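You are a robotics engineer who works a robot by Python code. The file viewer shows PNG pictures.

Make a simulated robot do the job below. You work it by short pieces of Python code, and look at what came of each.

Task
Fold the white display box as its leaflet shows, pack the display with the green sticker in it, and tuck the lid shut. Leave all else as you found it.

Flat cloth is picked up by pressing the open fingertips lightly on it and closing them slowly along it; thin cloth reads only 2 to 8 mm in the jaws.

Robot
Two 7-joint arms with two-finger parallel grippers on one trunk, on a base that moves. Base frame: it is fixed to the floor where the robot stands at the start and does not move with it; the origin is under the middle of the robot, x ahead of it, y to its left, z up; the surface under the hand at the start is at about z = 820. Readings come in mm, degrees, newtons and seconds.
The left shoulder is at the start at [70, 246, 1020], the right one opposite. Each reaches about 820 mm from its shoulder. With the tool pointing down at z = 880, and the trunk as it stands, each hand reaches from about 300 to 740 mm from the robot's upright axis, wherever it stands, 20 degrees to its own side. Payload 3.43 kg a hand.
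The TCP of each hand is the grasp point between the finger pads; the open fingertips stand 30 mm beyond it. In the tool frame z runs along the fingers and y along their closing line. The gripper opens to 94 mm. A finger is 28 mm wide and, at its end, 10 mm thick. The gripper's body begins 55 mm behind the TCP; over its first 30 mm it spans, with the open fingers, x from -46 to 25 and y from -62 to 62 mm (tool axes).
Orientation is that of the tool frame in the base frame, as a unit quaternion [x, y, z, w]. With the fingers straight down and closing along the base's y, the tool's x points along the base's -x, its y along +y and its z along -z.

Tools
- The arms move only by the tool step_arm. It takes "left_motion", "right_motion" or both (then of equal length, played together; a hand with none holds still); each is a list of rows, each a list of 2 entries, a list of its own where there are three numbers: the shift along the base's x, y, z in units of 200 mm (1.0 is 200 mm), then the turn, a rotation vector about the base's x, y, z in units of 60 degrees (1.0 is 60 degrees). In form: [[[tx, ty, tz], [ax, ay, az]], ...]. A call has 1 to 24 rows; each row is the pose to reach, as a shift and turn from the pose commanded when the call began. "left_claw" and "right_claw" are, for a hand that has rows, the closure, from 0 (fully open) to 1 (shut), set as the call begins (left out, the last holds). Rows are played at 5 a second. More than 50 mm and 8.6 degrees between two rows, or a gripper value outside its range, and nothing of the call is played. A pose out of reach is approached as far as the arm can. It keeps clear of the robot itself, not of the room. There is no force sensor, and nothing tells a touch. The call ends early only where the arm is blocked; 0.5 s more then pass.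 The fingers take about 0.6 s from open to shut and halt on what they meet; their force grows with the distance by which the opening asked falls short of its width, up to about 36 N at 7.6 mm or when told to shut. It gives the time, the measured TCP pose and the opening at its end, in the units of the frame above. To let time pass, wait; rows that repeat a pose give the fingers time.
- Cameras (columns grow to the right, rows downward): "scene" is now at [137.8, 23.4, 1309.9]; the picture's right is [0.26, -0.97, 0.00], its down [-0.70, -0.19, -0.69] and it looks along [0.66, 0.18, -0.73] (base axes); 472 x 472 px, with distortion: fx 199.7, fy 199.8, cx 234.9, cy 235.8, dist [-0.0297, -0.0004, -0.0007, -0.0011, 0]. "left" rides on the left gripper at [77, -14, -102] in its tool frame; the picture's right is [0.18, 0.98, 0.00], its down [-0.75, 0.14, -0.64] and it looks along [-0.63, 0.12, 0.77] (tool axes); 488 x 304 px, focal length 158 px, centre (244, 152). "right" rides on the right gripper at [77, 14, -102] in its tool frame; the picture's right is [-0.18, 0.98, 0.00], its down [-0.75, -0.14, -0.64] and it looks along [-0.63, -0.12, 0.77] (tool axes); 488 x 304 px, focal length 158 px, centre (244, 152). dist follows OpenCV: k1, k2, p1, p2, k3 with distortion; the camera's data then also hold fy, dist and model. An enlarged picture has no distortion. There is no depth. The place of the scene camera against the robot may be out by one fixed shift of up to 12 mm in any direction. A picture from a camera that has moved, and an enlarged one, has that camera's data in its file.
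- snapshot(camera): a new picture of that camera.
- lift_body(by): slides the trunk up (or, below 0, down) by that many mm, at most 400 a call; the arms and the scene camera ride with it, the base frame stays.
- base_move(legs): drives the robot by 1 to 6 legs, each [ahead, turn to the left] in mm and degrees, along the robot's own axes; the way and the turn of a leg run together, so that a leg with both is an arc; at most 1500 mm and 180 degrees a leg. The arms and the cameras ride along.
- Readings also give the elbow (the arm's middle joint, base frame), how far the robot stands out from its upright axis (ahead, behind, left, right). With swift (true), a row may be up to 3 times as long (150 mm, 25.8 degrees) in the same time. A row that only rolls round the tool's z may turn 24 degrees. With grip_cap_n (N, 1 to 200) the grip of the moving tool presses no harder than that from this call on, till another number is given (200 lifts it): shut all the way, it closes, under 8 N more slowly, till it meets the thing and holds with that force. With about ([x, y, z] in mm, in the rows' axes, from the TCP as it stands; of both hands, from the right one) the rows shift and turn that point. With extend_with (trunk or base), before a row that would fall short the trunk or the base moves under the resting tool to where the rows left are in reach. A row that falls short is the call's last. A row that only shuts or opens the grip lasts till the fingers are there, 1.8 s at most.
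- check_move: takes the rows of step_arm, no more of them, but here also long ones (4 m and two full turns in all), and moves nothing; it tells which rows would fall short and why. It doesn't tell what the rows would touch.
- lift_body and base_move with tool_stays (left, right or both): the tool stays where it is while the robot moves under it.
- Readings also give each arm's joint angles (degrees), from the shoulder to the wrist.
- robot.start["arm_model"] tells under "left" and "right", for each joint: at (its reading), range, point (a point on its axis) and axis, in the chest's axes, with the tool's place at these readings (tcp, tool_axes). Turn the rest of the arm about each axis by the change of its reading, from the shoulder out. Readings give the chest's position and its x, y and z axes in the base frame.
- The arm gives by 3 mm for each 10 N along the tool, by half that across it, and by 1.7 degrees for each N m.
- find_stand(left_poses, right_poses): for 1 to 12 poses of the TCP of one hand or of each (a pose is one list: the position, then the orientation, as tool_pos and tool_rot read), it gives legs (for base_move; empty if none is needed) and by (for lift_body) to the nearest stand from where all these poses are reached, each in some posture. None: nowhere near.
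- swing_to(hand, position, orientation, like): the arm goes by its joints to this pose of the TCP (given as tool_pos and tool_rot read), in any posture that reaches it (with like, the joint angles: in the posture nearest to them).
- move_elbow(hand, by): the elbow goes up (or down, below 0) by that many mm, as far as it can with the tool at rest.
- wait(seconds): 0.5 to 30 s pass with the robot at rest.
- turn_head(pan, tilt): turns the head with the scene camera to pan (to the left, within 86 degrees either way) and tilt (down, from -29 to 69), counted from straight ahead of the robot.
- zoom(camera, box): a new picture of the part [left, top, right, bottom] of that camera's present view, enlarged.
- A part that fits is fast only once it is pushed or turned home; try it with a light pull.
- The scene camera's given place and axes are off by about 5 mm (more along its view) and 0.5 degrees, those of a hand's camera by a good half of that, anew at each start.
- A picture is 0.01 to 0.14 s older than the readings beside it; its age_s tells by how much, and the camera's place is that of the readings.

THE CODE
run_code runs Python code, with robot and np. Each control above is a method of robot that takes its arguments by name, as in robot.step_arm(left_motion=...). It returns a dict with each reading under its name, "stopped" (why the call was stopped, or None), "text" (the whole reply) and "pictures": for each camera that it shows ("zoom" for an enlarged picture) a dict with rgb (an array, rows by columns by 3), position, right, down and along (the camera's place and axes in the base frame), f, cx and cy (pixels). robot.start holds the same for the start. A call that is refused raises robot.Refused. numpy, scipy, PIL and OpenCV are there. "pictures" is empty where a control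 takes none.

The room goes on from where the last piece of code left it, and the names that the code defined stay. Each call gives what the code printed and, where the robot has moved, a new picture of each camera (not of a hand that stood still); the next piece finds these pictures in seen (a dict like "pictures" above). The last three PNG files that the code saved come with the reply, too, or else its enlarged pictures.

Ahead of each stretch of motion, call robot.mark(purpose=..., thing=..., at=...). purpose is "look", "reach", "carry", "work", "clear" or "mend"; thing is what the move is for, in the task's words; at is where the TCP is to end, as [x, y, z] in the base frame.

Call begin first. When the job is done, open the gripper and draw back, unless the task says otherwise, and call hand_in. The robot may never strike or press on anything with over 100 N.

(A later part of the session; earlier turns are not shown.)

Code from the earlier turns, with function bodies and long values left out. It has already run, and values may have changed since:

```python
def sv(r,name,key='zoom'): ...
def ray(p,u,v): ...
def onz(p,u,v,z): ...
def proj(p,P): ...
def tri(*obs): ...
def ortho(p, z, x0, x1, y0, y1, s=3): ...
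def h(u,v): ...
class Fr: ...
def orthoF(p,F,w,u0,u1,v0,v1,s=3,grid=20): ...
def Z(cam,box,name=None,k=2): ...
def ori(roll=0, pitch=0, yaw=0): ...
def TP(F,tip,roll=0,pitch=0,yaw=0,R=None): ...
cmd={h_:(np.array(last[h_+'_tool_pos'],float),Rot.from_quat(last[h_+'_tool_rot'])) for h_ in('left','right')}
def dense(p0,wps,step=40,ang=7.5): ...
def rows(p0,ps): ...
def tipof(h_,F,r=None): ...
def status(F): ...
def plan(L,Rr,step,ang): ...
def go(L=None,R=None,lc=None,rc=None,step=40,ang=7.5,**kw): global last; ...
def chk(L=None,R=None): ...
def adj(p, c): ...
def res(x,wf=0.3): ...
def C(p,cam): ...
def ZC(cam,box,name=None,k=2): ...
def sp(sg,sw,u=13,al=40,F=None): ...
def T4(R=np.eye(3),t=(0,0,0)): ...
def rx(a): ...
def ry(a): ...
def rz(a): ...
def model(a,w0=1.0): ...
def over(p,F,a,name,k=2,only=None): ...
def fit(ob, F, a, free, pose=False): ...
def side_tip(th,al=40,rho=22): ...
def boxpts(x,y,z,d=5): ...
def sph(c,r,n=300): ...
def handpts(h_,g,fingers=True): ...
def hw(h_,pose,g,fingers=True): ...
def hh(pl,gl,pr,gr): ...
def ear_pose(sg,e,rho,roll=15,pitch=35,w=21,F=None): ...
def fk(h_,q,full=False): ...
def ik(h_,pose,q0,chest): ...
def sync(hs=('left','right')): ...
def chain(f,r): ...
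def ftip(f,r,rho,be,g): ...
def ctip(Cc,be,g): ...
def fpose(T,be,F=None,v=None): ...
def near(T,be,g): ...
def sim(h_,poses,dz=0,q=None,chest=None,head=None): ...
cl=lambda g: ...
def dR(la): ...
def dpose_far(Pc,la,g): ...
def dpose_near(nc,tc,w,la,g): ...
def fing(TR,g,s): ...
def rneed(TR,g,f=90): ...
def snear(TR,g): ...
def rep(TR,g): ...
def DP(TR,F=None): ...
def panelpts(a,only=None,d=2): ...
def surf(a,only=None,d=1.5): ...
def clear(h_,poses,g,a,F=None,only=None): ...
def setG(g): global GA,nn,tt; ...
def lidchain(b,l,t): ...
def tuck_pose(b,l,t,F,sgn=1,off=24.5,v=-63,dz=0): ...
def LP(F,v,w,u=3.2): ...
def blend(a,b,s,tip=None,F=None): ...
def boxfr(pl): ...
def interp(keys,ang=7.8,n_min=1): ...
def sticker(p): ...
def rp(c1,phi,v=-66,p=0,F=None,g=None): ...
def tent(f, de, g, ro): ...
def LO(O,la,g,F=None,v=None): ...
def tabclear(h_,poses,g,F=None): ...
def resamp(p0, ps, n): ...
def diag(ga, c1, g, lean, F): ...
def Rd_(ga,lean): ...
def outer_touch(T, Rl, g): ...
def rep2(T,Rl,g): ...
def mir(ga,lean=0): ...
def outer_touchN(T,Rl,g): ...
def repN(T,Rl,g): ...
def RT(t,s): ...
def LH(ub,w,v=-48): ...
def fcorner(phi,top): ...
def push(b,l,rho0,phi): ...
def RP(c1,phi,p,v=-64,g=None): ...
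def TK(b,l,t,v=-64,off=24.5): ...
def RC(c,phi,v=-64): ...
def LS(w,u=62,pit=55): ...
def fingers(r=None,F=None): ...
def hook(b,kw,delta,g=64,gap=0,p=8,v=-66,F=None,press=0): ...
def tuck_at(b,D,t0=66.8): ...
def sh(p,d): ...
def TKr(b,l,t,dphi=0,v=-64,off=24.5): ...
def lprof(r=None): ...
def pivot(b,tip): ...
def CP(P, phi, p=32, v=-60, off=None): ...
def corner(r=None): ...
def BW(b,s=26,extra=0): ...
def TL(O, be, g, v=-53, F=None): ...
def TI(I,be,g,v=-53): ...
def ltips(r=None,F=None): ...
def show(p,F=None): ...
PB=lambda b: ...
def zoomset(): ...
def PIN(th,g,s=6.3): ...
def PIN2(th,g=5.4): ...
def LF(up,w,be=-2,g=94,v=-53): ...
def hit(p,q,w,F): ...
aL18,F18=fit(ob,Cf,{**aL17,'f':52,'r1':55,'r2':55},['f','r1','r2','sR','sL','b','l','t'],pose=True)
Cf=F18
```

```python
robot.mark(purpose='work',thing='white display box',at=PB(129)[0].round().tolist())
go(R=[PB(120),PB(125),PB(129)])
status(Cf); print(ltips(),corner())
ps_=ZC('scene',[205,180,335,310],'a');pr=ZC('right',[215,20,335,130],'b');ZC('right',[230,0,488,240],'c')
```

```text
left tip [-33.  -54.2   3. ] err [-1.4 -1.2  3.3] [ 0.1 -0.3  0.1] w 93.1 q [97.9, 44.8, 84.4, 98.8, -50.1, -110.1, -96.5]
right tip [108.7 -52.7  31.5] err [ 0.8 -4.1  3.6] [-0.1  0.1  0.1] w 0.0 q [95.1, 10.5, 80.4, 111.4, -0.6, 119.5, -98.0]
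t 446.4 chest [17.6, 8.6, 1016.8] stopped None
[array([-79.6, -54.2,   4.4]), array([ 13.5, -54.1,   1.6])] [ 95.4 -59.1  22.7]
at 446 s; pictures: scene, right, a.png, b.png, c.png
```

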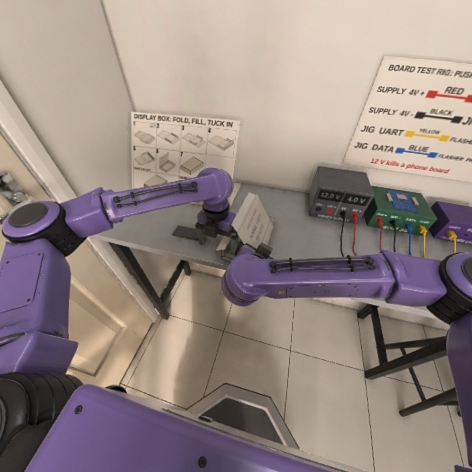

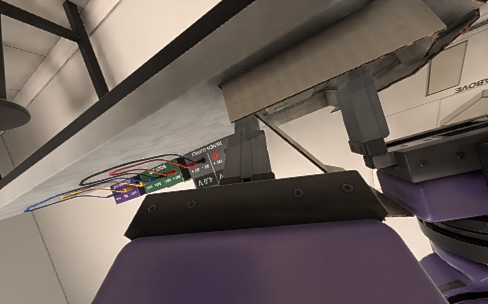

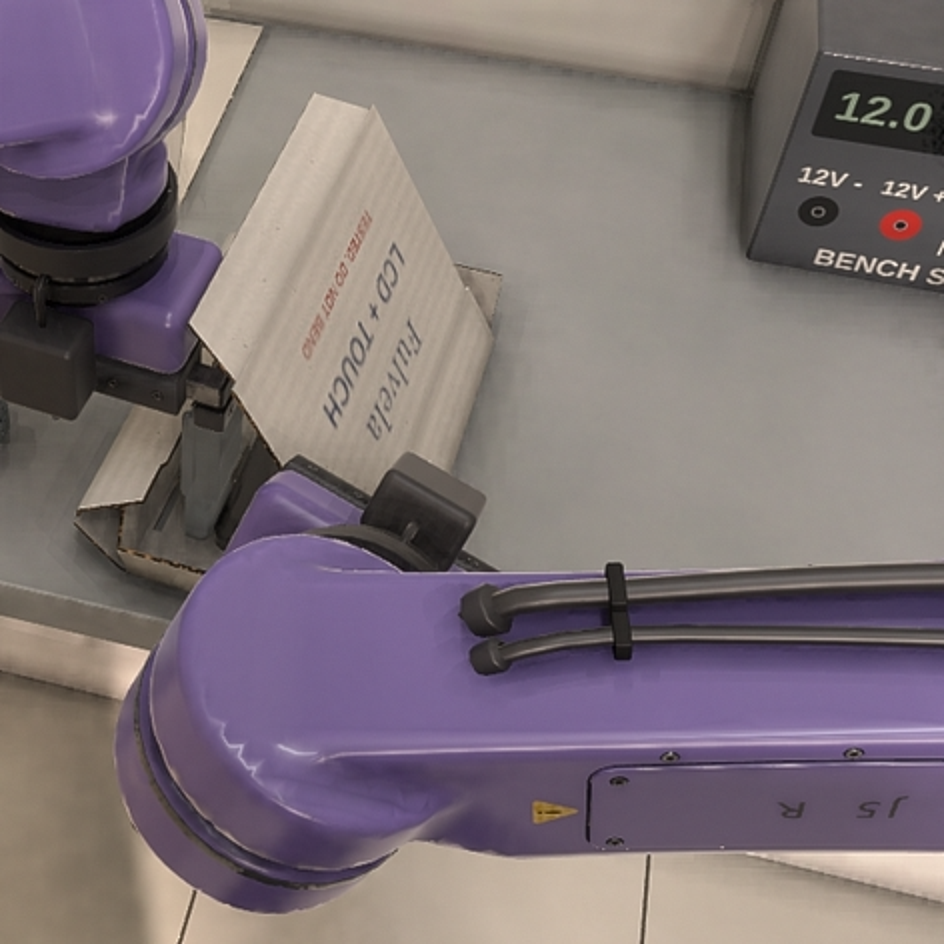

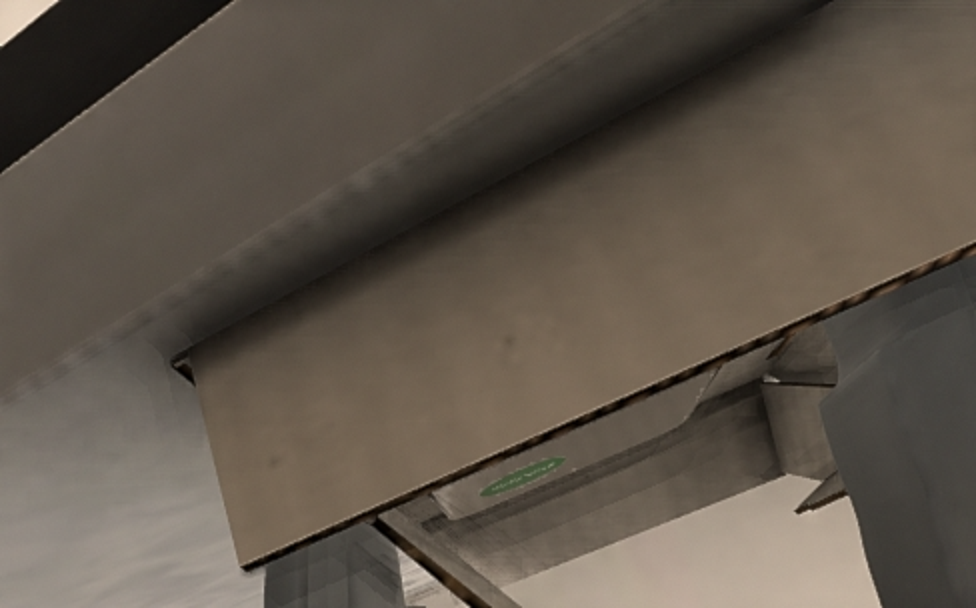

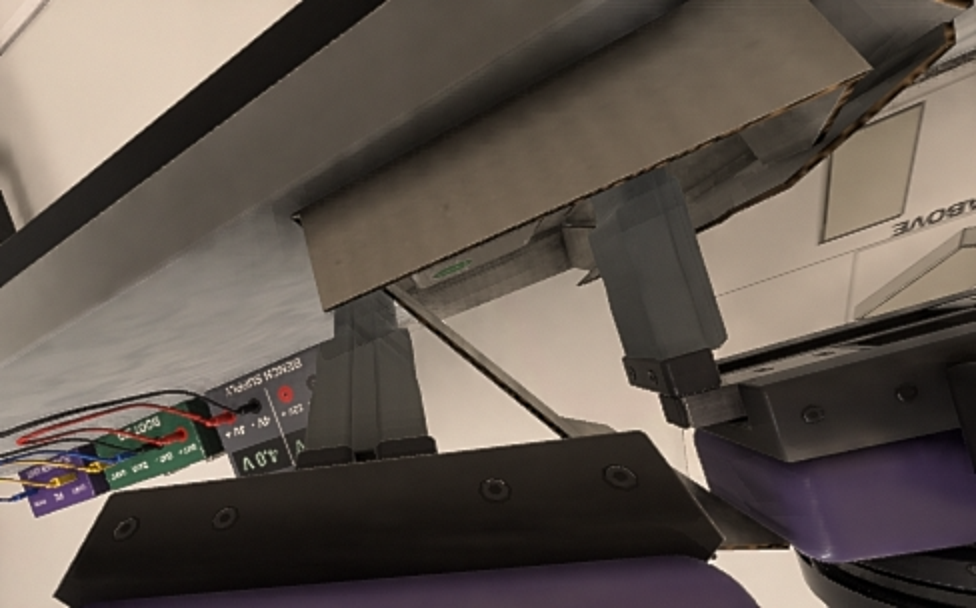

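```python
ps3=ZC('scene',[255,205,285,235],'b')
ob=[(ps_,'back',2,(464,287)),(ps_,'back',3,(493,339)),(ps_,'lid',2,(372,105)),(ps_,'tuck',2,(315,94)),(ps_,'tuck',1,(190,321)),(ps_,'tuck',0,(233,381)),(ps_,'front',0,(124,570)),(ps_,'front',1,(76,517)),(ps_,'sideR',1,(118,549)),(ps_,'sideL',2,(502,273)),(ps_,'inner',1,(143,501)),(ps_,'inner',0,(80,508))]
aL19,F19=fit(ob,Cf,{**aL18,'b':125,'l':0,'r1':60,'r2':48},['f','r2','sR','sL','b','l','t'],pose=True)
over(ps_,F19,aL19,'a'); over(ps3,F19,aL19,'b')
```

```text
{'f': 51.1, 'r2': 41.3, 'sR': 69.4, 'sL': 65.6, 'b': 123.3, 'l': -5.5, 't': 38.7, 'du': -1.9, 'dv': -0.6, 'dth': 0.5} res mm [-0.5, -0.3, -0.0, -0.4, 1.2, -1.9, -1.2, -1.7, -2.1, -0.1, 0.9, -0.5, 0.6, 1.3, -0.4, 1.4, -1.1, -0.4, 1.7, 0.9, 0.6, -0.4, 0.2, 0.8]
at 446 s; pictures: a.png, b.png
```

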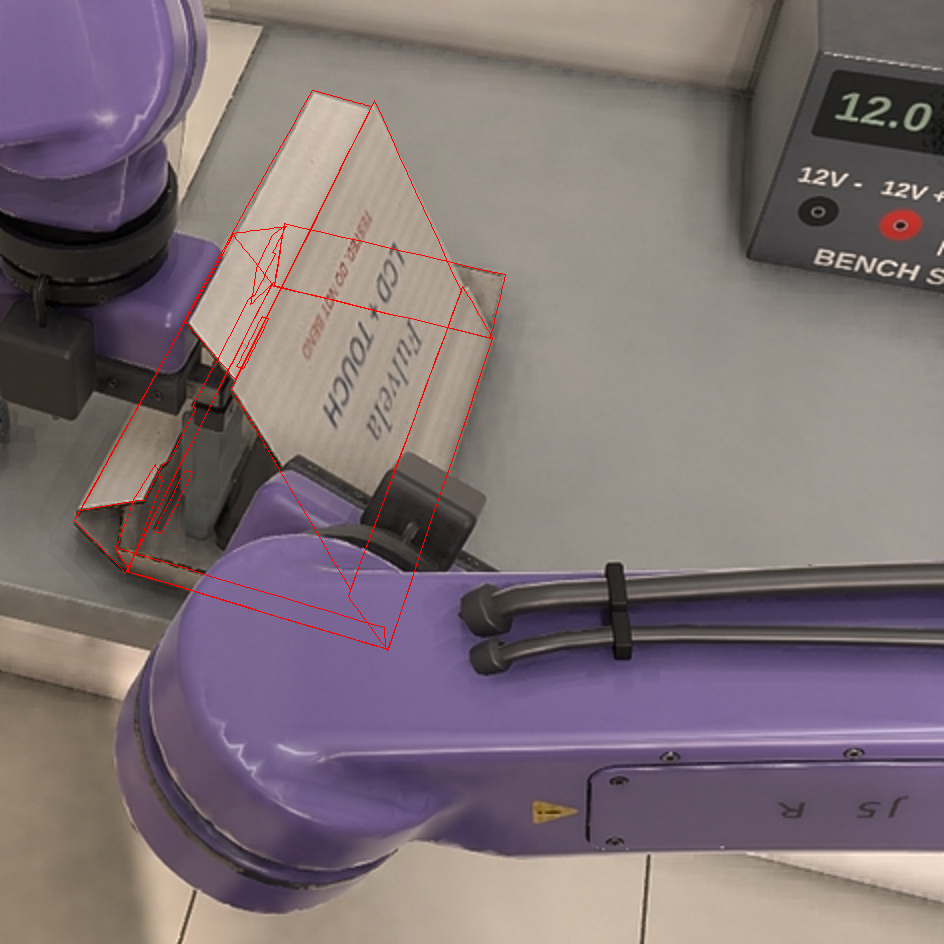

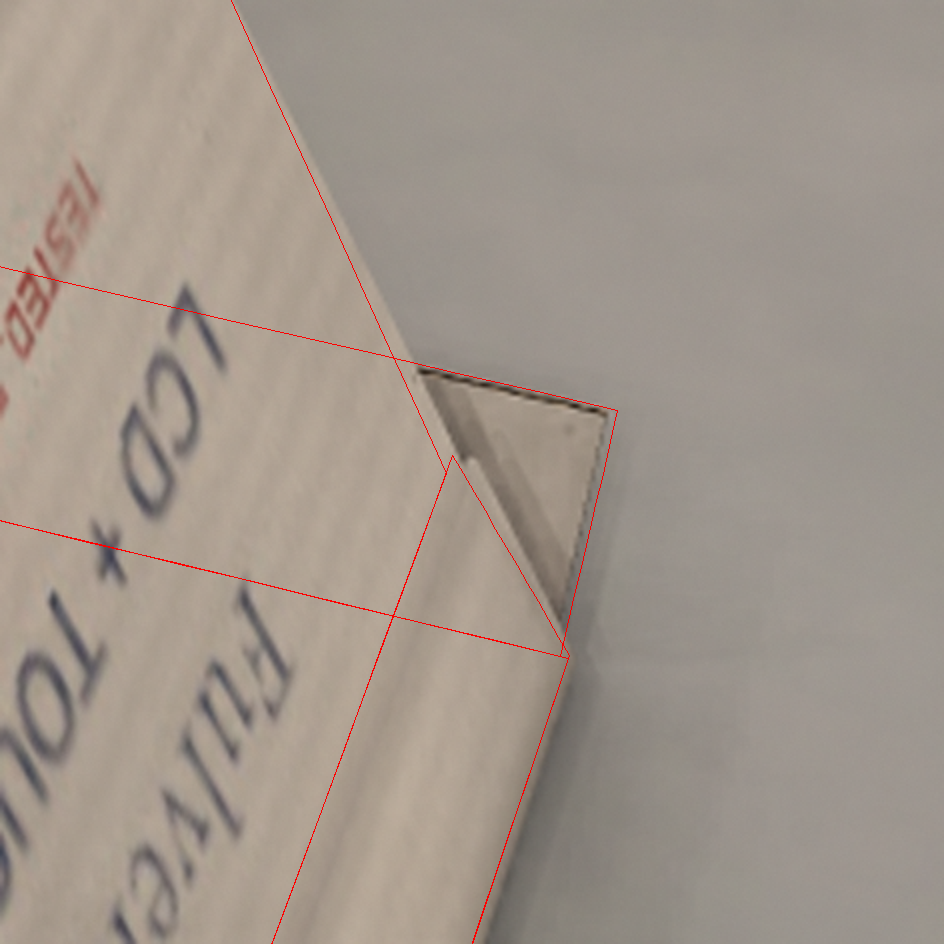

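```python
go(R=[PB(135)])
last=robot.wait(seconds=20)
status(Cf); print(ltips(),corner())
ps_=ZC('scene',[205,180,335,310],'a');ZC('right',[230,0,488,240],'c');ZC('left',[200,0,400,180],'b')
```

```text
left tip [-32.9 -54.4   3. ] err [-1.3 -1.5  3.3] [ 0.1 -0.3  0.1] w 93.2 q [97.9, 44.8, 84.4, 98.8, -50.1, -110.1, -96.5]
right tip [106.3 -52.   29.4] err [ 0.4 -3.4  3.2] [ 0.1  0.3 -0.1] w 0.0 q [94.9, 10.1, 80.2, 111.1, -0.8, 119.4, -97.6]
t 467.1 chest [17.5, 8.7, 1016.8] stopped None
[array([-79.5, -54.5,   4.4]), array([ 13.7, -54.3,   1.6])] [ 93.  -58.3  20.6]
at 467 s; pictures: scene, a.png, c.png, b.png
```

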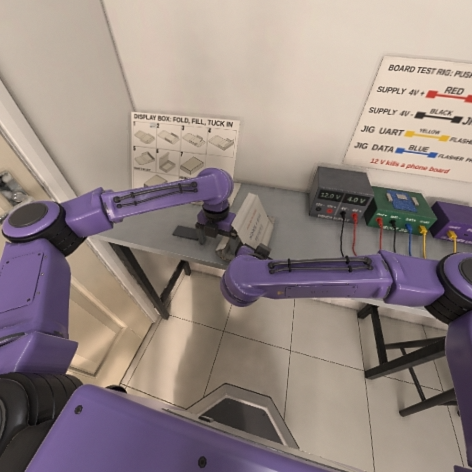

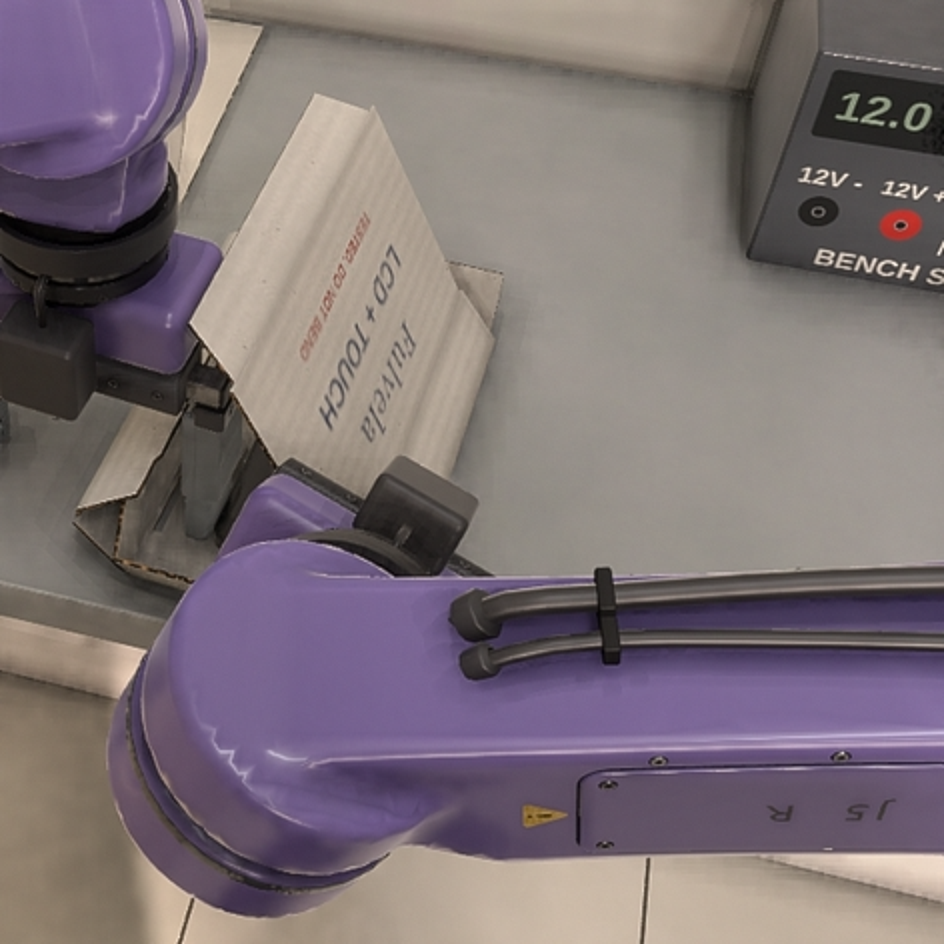

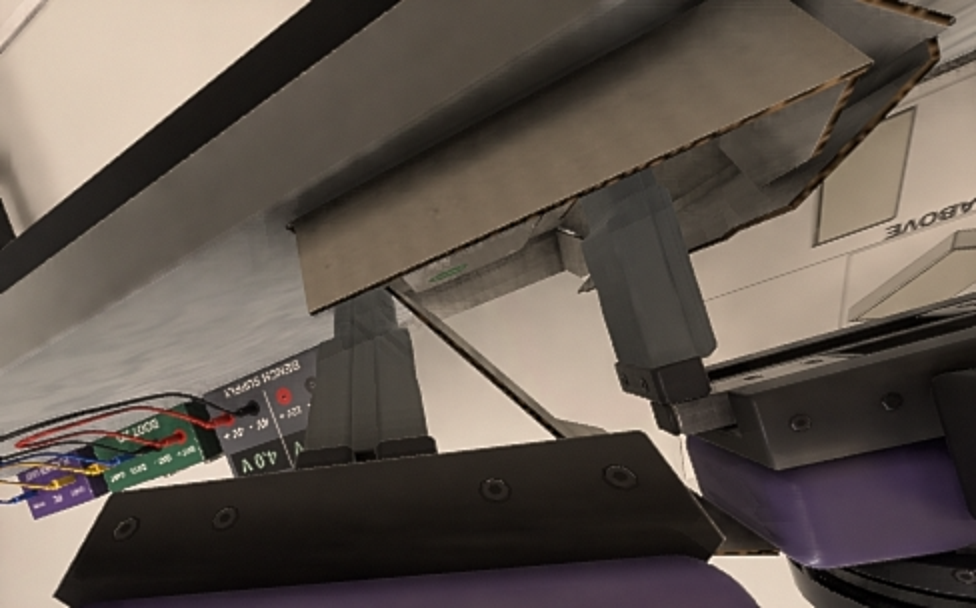

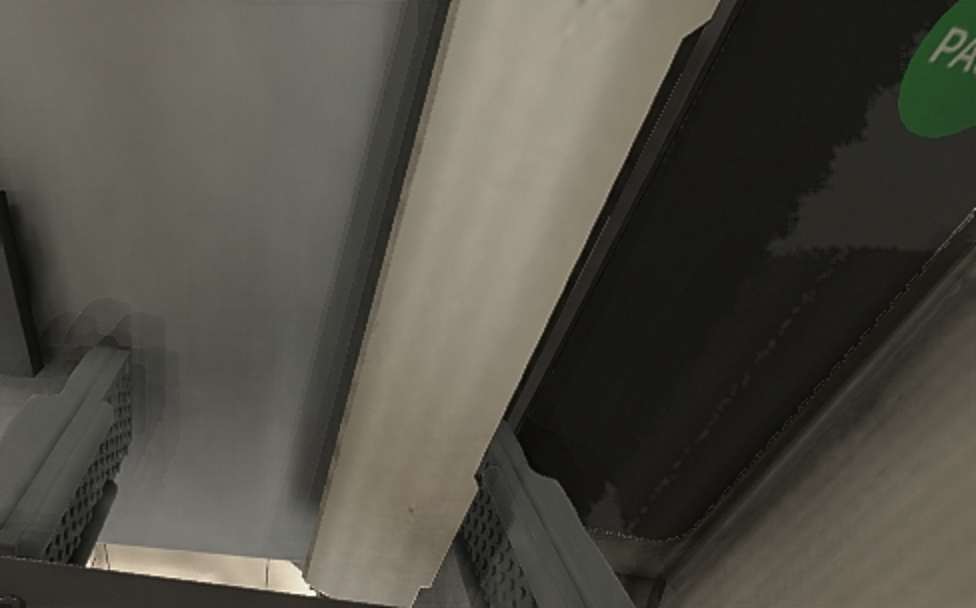

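```python
Cf=Fr(F19.w([0.5,0.3,0]),F19.th)
RB0=CP([123,12],-22,p=36,v=-55)
robot.mark(purpose='clear',thing='white display box',at=RB0[0].round().tolist())
go(R=[PB(120),PB(105),PB(90),CP([120,24],-17,p=36,v=-55),CP([124,19],-20,p=36,v=-55),RB0])
status(Cf); print(ltips(),corner())
ps_=ZC('scene',[205,180,335,310],'a');pr=ZC('right',[215,20,335,130],'b');ps2=ZC('scene',[212,232,248,268],'c')
```

```text
left tip [-31.6 -53.8   3. ] err [-1.  -1.4  3.3] [ 0.1 -0.3 -0.1] w 93.6 q [97.8, 44.7, 84.4, 98.8, -50.2, -110.0, -96.5]
right tip [136.6 -53.7  20. ] err [ 0.2 -4.2  2.7] [0.1 0.3 0.2] w 0.0 q [92.1, 16.4, 80.3, 116.9, -4.7, 119.5, -91.9]
t 468.8 chest [16.7, 10.6, 1018.5] stopped None
[array([-78.4, -53.3,   4.4]), array([ 15.2, -54.3,   1.6])] [122.1 -59.2  12.6]
at 469 s; pictures: scene, right, a.png, b.png, c.png
```

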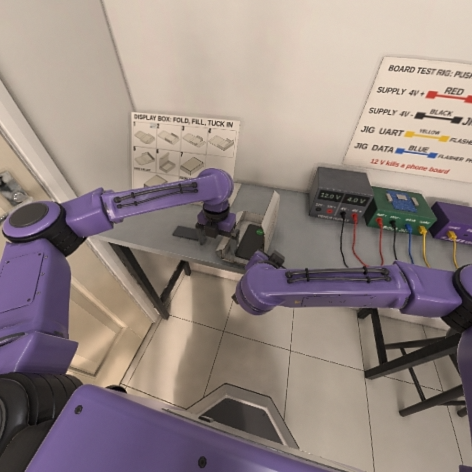

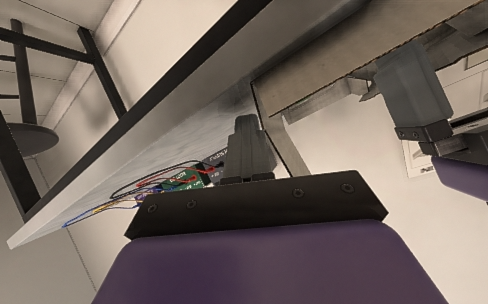

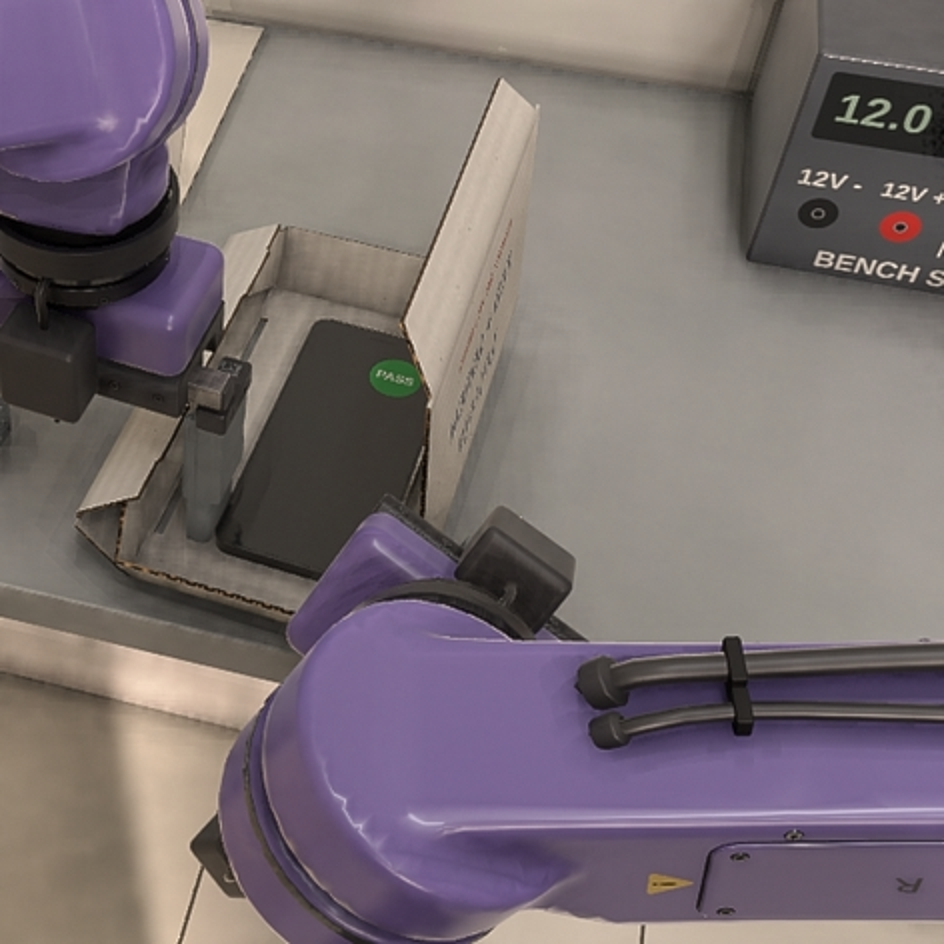

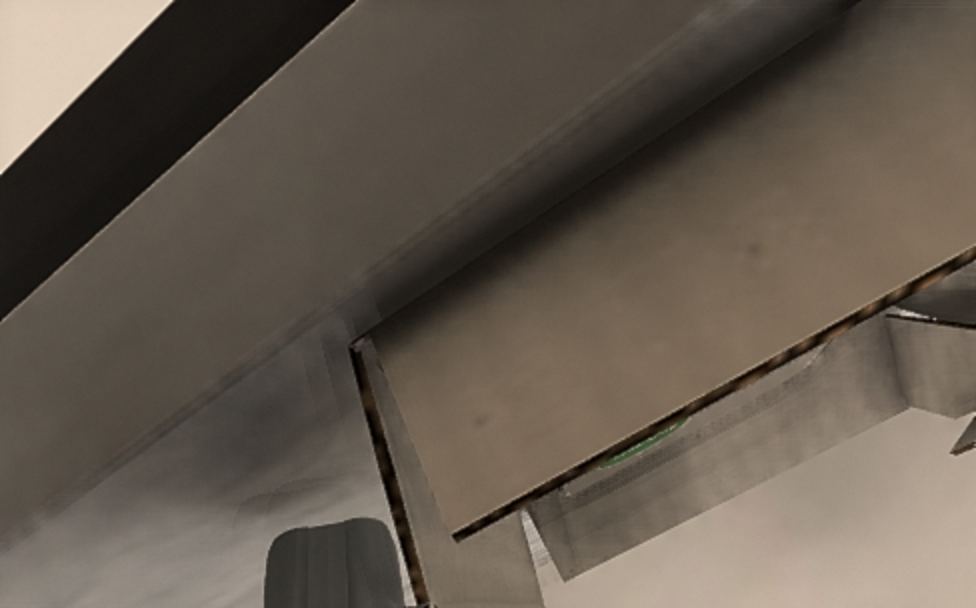

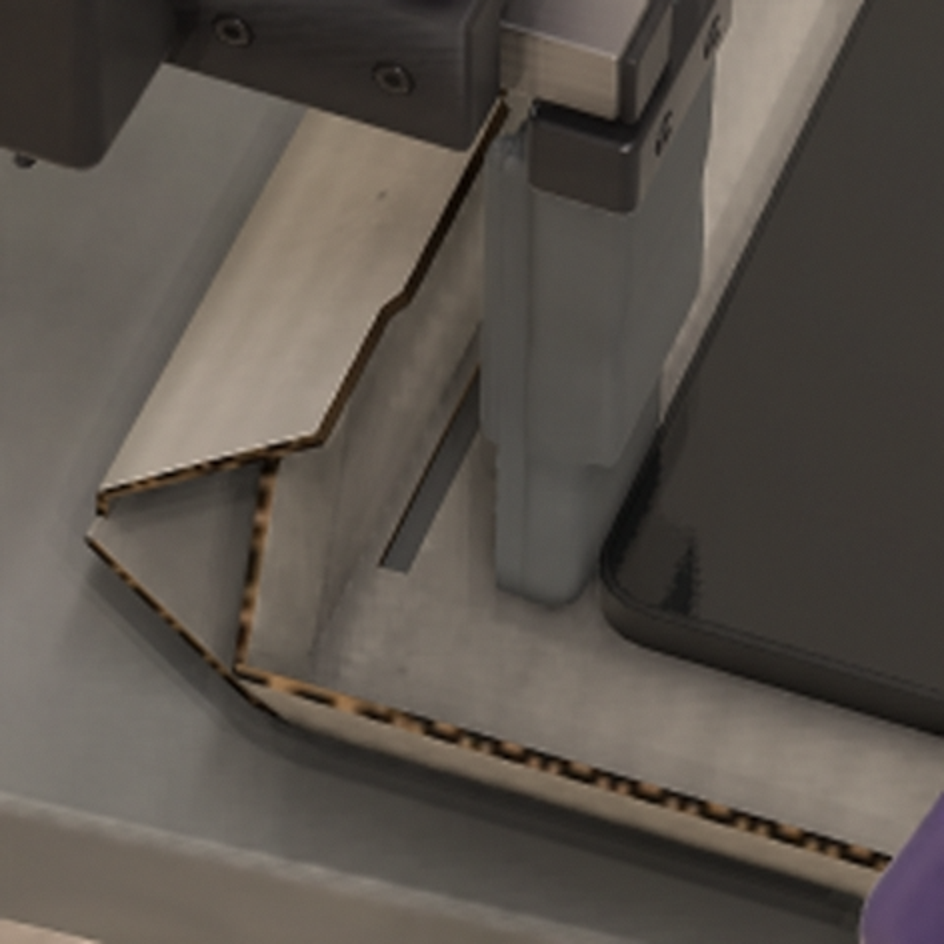

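```python
pl=ZC('left',[200,0,400,180],'b')
ob=[(ps2,'front',0,(283,721)),(ps2,'front',1,(87,537)),(ps2,'inner',0,(101,494)),(ps2,'inner',1,(323,440)),(ps2,'sideR',1,(238,670)),(ps2,'slotR',3,(381,566)),(ps2,'slotR',2,(407,572)),
    (ps_,'sideL',1,(283,225)),(ps_,'lid',2,(537,106)),(ps_,'tuck',2,(501,78)),(ps_,'tuck',1,(402,320)),(ps_,'tuck',0,(430,400)),(pr,'back',0,(355,346)),(pr,'back',1,(423,604)),(pr,'sideR',2,(455,540)),(ps_,'inner',11,(232,235)),(ps_,'inner',10,(278,225))]
aL20,F20=fit(ob,Cf,{**aL19,'b':78,'l':25,'r1':55},['f','r2','sR','sL','b','l','t'],pose=True)
over(ps_,F20,aL20,'a'); over(ps2,F20,aL20,'b'); over(pr,F20,aL20,'c')
P=model(aL20); print(P['inner'].round(1)[[0,1,3]],P['earR'].round(1))
```

```text
{'f': 49.2, 'r2': 42.7, 'sR': 62.7, 'sL': 66.8, 'b': 76.5, 'l': 17.5, 't': 33.5, 'du': -0.6, 'dv': -0.6, 'dth': 0.1} res mm [-1.0, 0.3, -0.4, -0.3, -0.1, 0.0, -0.5, -0.1, -1.4, -0.5, -0.3, 0.6, -0.1, 0.9, 0.5, 0.6, 0.8, -1.5, -0.5, -1.8, -0.4, -0.2, 0.7, -0.6, 0.0, -0.5, -0.8, 1.2, -0.9, 0.6, -0.4, 0.3, 1.2, -0.3]
[[-20.6 -91.5  29.9]
 [  5.  -88.5  46.5]
 [  6.8 -67.   47.7]] [[   1.5  -94.6    3.2]
 [   1.5  -58.2   22.1]
 [   1.5  -66.7   38.5]
 [   1.5  -89.2   38.4]
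 [   1.5 -107.9   28.8]]
at 469 s; pictures: a.png, b.png, c.png
```

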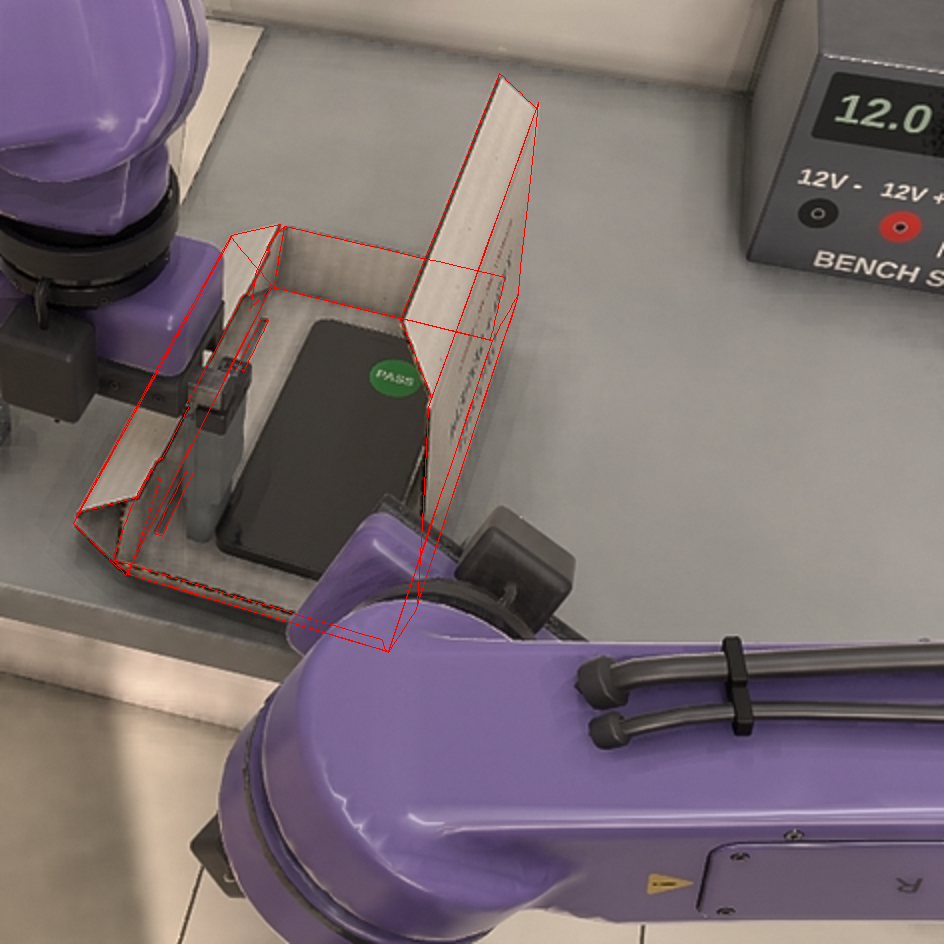

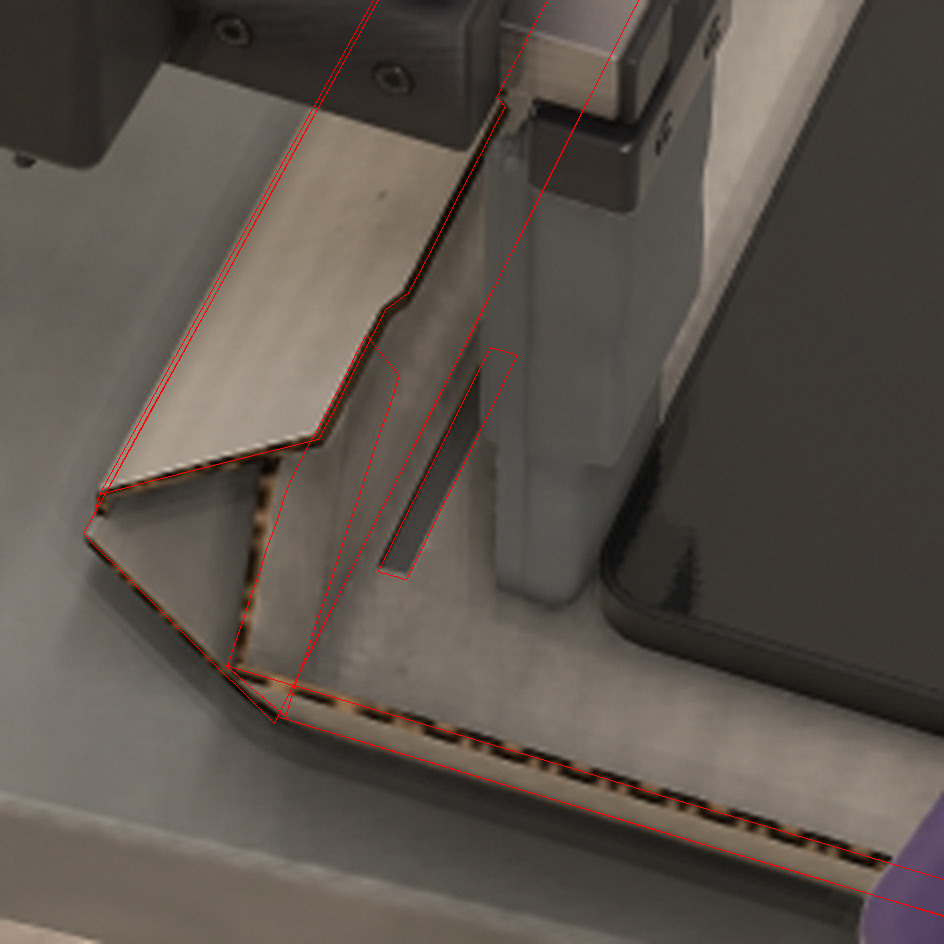

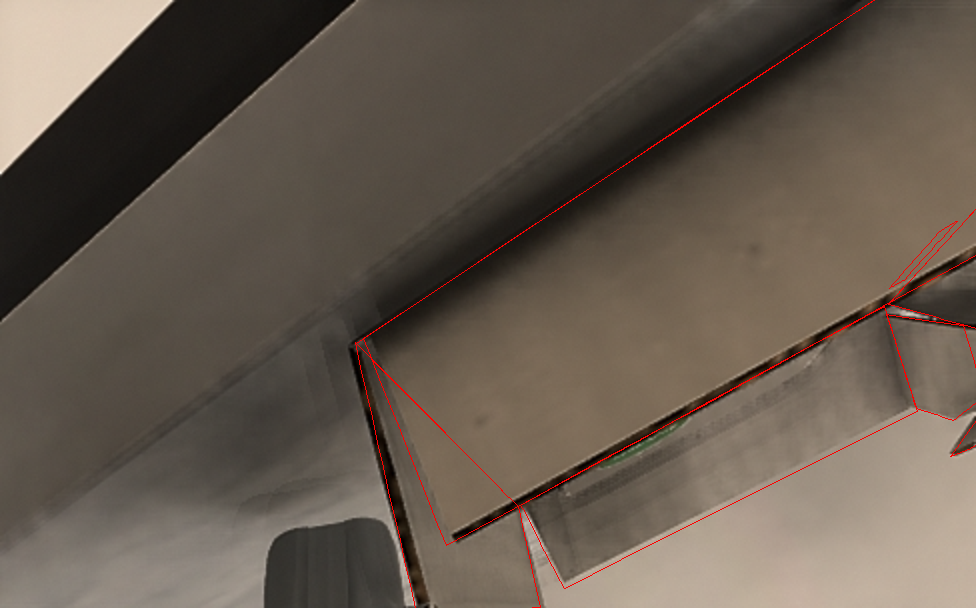

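```python
Cf=F20
pw=ZC('scene',[170,100,330,260],'a')
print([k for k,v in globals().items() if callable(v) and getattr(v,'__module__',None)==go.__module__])
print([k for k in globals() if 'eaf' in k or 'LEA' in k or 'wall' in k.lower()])
print(Cf.w([0,0,0]),Cf.th)
pz=ZC('scene',[205,180,335,310],'b')
print('leaflet foot',[hit(pz,q,0,Cf) for q in((262,27),(207,22),(180,215))],'wall',[hit(pz,q,0,Cf) for q in((300,38),(740,95))],'supply',[hit(pz,q,0,Cf) for q in((748,257),(752,95))],'edge',[hit(pz,q,0,Cf) for q in((0,587),(200,635),(920,783))])
```

```text
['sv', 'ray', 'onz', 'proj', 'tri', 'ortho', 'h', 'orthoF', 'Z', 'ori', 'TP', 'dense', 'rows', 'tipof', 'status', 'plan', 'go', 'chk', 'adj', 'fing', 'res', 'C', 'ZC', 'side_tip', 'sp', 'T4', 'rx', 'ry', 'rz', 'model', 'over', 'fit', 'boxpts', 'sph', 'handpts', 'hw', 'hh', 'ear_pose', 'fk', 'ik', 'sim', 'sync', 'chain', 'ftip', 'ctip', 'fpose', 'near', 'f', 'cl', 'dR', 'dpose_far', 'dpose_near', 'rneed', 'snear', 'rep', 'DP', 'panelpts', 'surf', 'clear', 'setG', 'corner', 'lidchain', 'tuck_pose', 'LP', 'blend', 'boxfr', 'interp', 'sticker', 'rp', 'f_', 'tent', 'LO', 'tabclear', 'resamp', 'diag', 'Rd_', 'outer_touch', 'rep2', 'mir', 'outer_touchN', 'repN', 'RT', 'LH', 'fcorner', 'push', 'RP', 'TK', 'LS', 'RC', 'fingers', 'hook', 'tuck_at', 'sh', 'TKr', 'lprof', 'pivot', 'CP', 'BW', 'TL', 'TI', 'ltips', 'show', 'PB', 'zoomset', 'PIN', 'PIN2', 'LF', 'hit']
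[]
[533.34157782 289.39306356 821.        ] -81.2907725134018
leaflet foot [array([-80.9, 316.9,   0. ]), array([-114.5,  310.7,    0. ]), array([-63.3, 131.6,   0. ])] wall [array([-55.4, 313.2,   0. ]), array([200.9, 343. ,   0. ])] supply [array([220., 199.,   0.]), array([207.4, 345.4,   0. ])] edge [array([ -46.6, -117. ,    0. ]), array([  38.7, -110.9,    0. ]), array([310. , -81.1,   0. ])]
at 469 s; pictures: a.png, b.png
```

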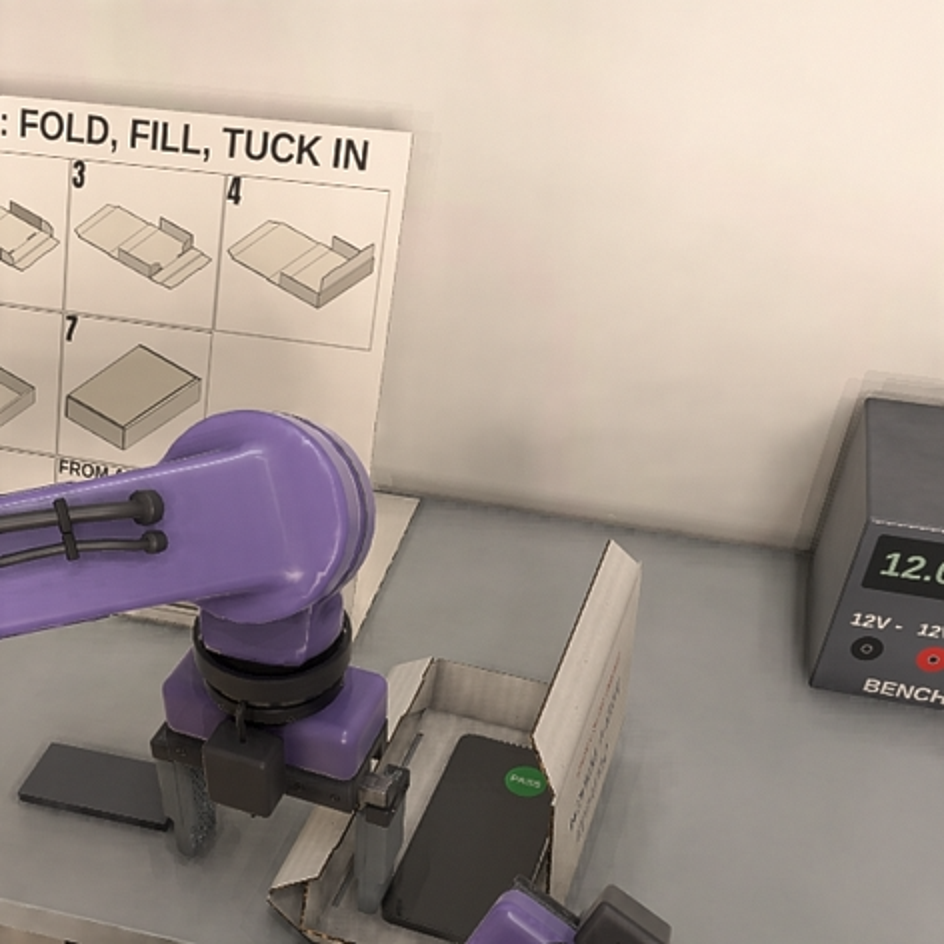

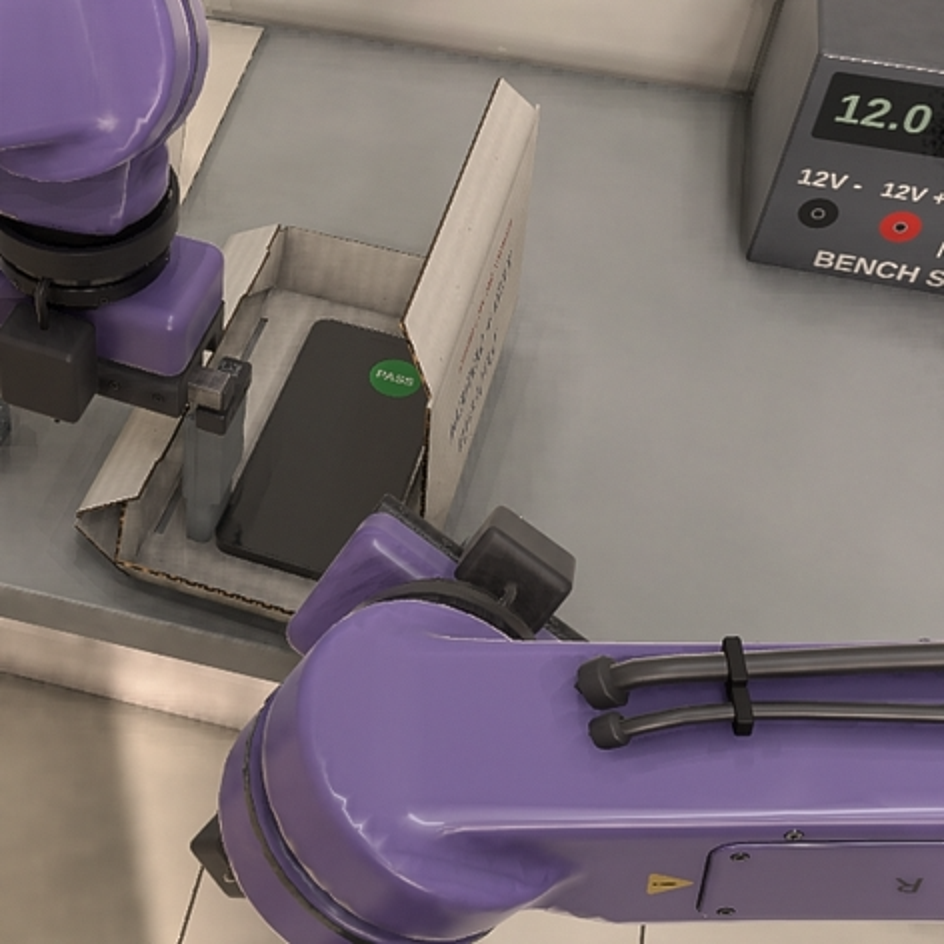

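```python
def RS(u,v,w,p=10,phi=-14):
    f=np.radians(phi); x=np.array([np.sin(f),0,-np.cos(f)]); z=np.array([0,1.,0])
    return TP(Cf,[u,v,w],R=rx(-p)@np.stack([x,np.cross(z,x),z],1))
LVp=lambda u,v,w,be=0:TP(Cf,[u,v,w],0,be,-90)
L1=[LF(15.5,14),LF(22,35),LF(36,58,v=-45)]
R1=[RS(138,-68,25,33,-21),RS(138,-90,28,29,-20),RS(134,-112,30,25,-19)]
L2=[LVp(5,-15,60),LVp(20,25,60),LVp(32,65,58),LVp(36,105,52),LVp(36,124,42),LVp(36,128,24)]
R2=[RS(122,-122,30,21,-18),RS(105,-122,30,18,-17),RS(88,-121,29,15,-16),RS(72,-120,28,12,-15),RS(60,-118,28,10,-14),RS(56,-115,28)]
L3=[LVp(36,120,23),LVp(36,114,23),LVp(36,109.5,23)]
R3=[RS(56,-107,29),RS(56,-100,30.5),RS(56,-95,31)]
a=dict(aL20)
print(clear('left',L1,94,a,Cf),clear('left',L2,16,a,Cf),clear('left',L2[:2],94,a,Cf))
print(clear('right',R1+R2,0,a,Cf),tabclear('right',R1+R2+R3,0))
print([float(hh(p,g,q,0)) for p,q,g in zip(L1+L2+L3,R1+R2+R3,[94]*3+[16]*9)])
chk(L=L1+L2+L3,R=R1+R2+R3)
sim('left',L2[::2]+[L2[-1]]);sim('right',R1[-1:]+R2[1::2]+R3[-1:]);
```

```text
[10.0, 16.0, 32.0] [15.0, 13.0, 11.0, 9.0, 12.0, 8.0] [28.0, 13.0]
[0.0, 8.0, 13.0, 13.0, 13.0, 12.0, 11.0, 9.0, 6.0] [11.0, 14.0, 23.0, 31.0, 30.0, 28.0, 25.0, 23.0, 21.0, 16.0, 15.0, 15.0]
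[73.0, 87.0, 95.0, 129.0, 143.0, 171.0, 201.0, 212.0, 207.0, 191.0, 178.0, 169.0]
left hand would fall short: row 8, 9, 10 (row 8: the arm is stretched; short by 11.0 mm and 0.0 degrees; another posture of the arm reaches the last pose; with extend_with the robot looks for a place from which the rows are in reach)
[ 103.   33.   86.   85.  -42. -115.  -96.] 0.0 elb [322. 381.  54.] wr [554. 140.  82.]
[  99.   15.   87.   54.  -43. -117. -107.] 0.0 elb [354. 292.  46.] wr [631. 105.  80.]
[  96.   -8.   86.   11.  -47. -114. -129.] 9.9 elb [351. 178.  30.] wr [676.  99.  64.]
[  95.   -8.   85.   11.  -47. -111. -131.] 11.7 elb [352. 178.  21.] wr [678.  99.  46.]
[103.   6.  70. 125. -13. 135. -86.] 0.0 elb [ 356. -250.   54.] wr [246.  40. -74.]
[106.  -5.  65. 119. -17. 140. -85.] 0.0 elb [ 348. -195.   67.] wr [229.  71. -99.]
[100. -11.  65. 111. -32. 149. -98.] 0.0 elb [ 348. -167.   35.] wr [ 229.  104. -124.]
[  97.  -12.   65.  107.  -38.  151. -103.] 0.0 elb [ 347. -158.   20.] wr [ 234.  119. -131.]
[  92.   -8.   68.  105.  -42.  148. -107.] 0.0 elb [ 352. -177.   -0.] wr [ 254.  118. -128.]
at 469 s; pictures: scene
```

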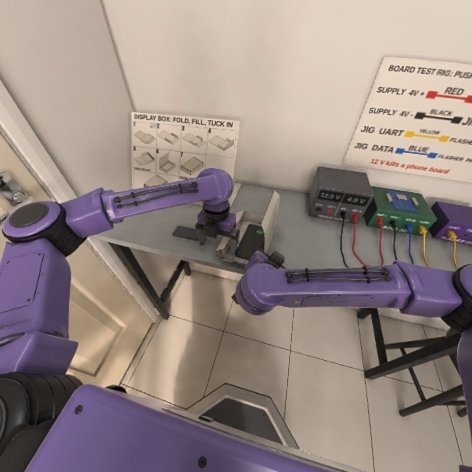

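```python
def LVr(u,v,w,ro): return TP(Cf,[u,v,w],R=rx(ro)@ori(0,0,-90))
print(show(LVr(36,128,24,12)))
L2=[LVr(5,-15,60,2),LVr(20,27,60,5),LVr(30,70,58,8),LVr(33,110,52,11),LVr(33,128,42,12),LVr(33,130,25,12)]
L3=[LVr(33,123,24,12),LVr(33,117,24,12),LVr(33,112,24,12)]
R1=[RS(141,-66,24,33,-21),RS(141,-90,28,29,-20),RS(135,-112,30,25,-19)]
print(clear('left',L2,16,a,Cf),clear('left',L2,16,a,Cf,only=['lid','tuck']),clear('right',[cmd['right']]+R1,0,a,Cf))
for s in (84,87,90,93): print(s,clear('left',L3[-1:],16,{**a,'sL':s},Cf),clear('right',R3[-1:],0,{**a,'sR':s},Cf))
chk(L=L1+L2+L3,R=R1+R2+R3)
sim('left',L2[::2]+[L2[-1]]);
```

```text
(array([ 36., 128.,  24.]), array([ 0.  ,  0.21, -0.98]), array([1., 0., 0.]))
[15.0, 13.0, 10.0, 10.0, 11.0, 8.0] [38.0, 23.0, 13.0, 10.0, 11.0, 16.0] [0.0, 3.0, 11.0, 14.0]
84 [0.0] [0.0]
87 [1.0] [0.0]
90 [2.0] [1.0]
93 [4.0] [3.0]
every row is in reach
[ 102.   35.   87.   87.  -44. -113.  -96.] 0.0 elb [319. 387.  53.] wr [546. 141.  82.]
[  99.   21.   88.   65.  -53. -108. -107.] 0.0 elb [347. 322.  45.] wr [606. 110.  78.]
[  97.   11.   88.   46.  -60. -101. -119.] 0.0 elb [358. 270.  32.] wr [648. 103.  60.]
[  95.   10.   88.   45.  -61.  -99. -120.] 0.0 elb [359. 269.  25.] wr [650. 103.  43.]
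at 469 s; pictures: scene
```

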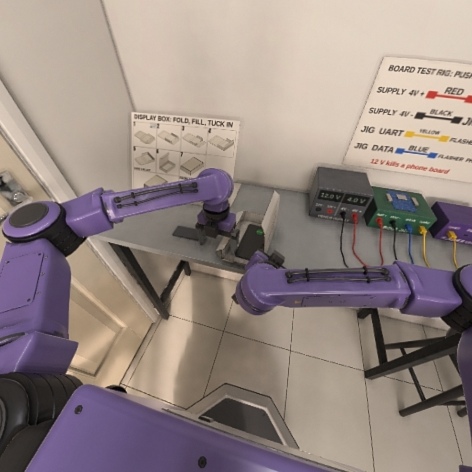

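```python
L3=[LVr(33,123,24,12),LVr(33,116,24,12),LVr(33,111,24,12)]
R3=[RS(54,-107,29),RS(54,-99.5,30.5),RS(54,-94,31)]
robot.mark(purpose='mend',thing='white display box',at=L2[-1][0].round().tolist())
ok=go(L=L1,R=R1,step=45)
if ok: go(L=L2,R=R2,lc=cl(16),step=48)
status(Cf)
ps_=ZC('scene',[205,180,335,310],'a');pl=ZC('left',[150,60,390,260],'b');pr=ZC('right',[150,20,390,200],'c')
```

```text
left tip [ 32.3 127.1  24.5] err [-0.4 -2.8 -0.4] [-0.1  0.5 -0. ] w 15.5 q [94.4, 12.3, 89.7, 48.4, -62.8, -100.1, -118.1]
right tip [  55.  -118.5   29.5] err [-1.1 -3.5  1.6] [-0.2  0.3 -0.2] w 0.0 q [106.5, -17.5, 62.0, 106.7, -18.4, 141.3, -87.0]
t 471.8 chest [18.5, 9.4, 1017.9] stopped None
at 472 s; pictures: scene, right, left, a.png, b.png, c.png
```

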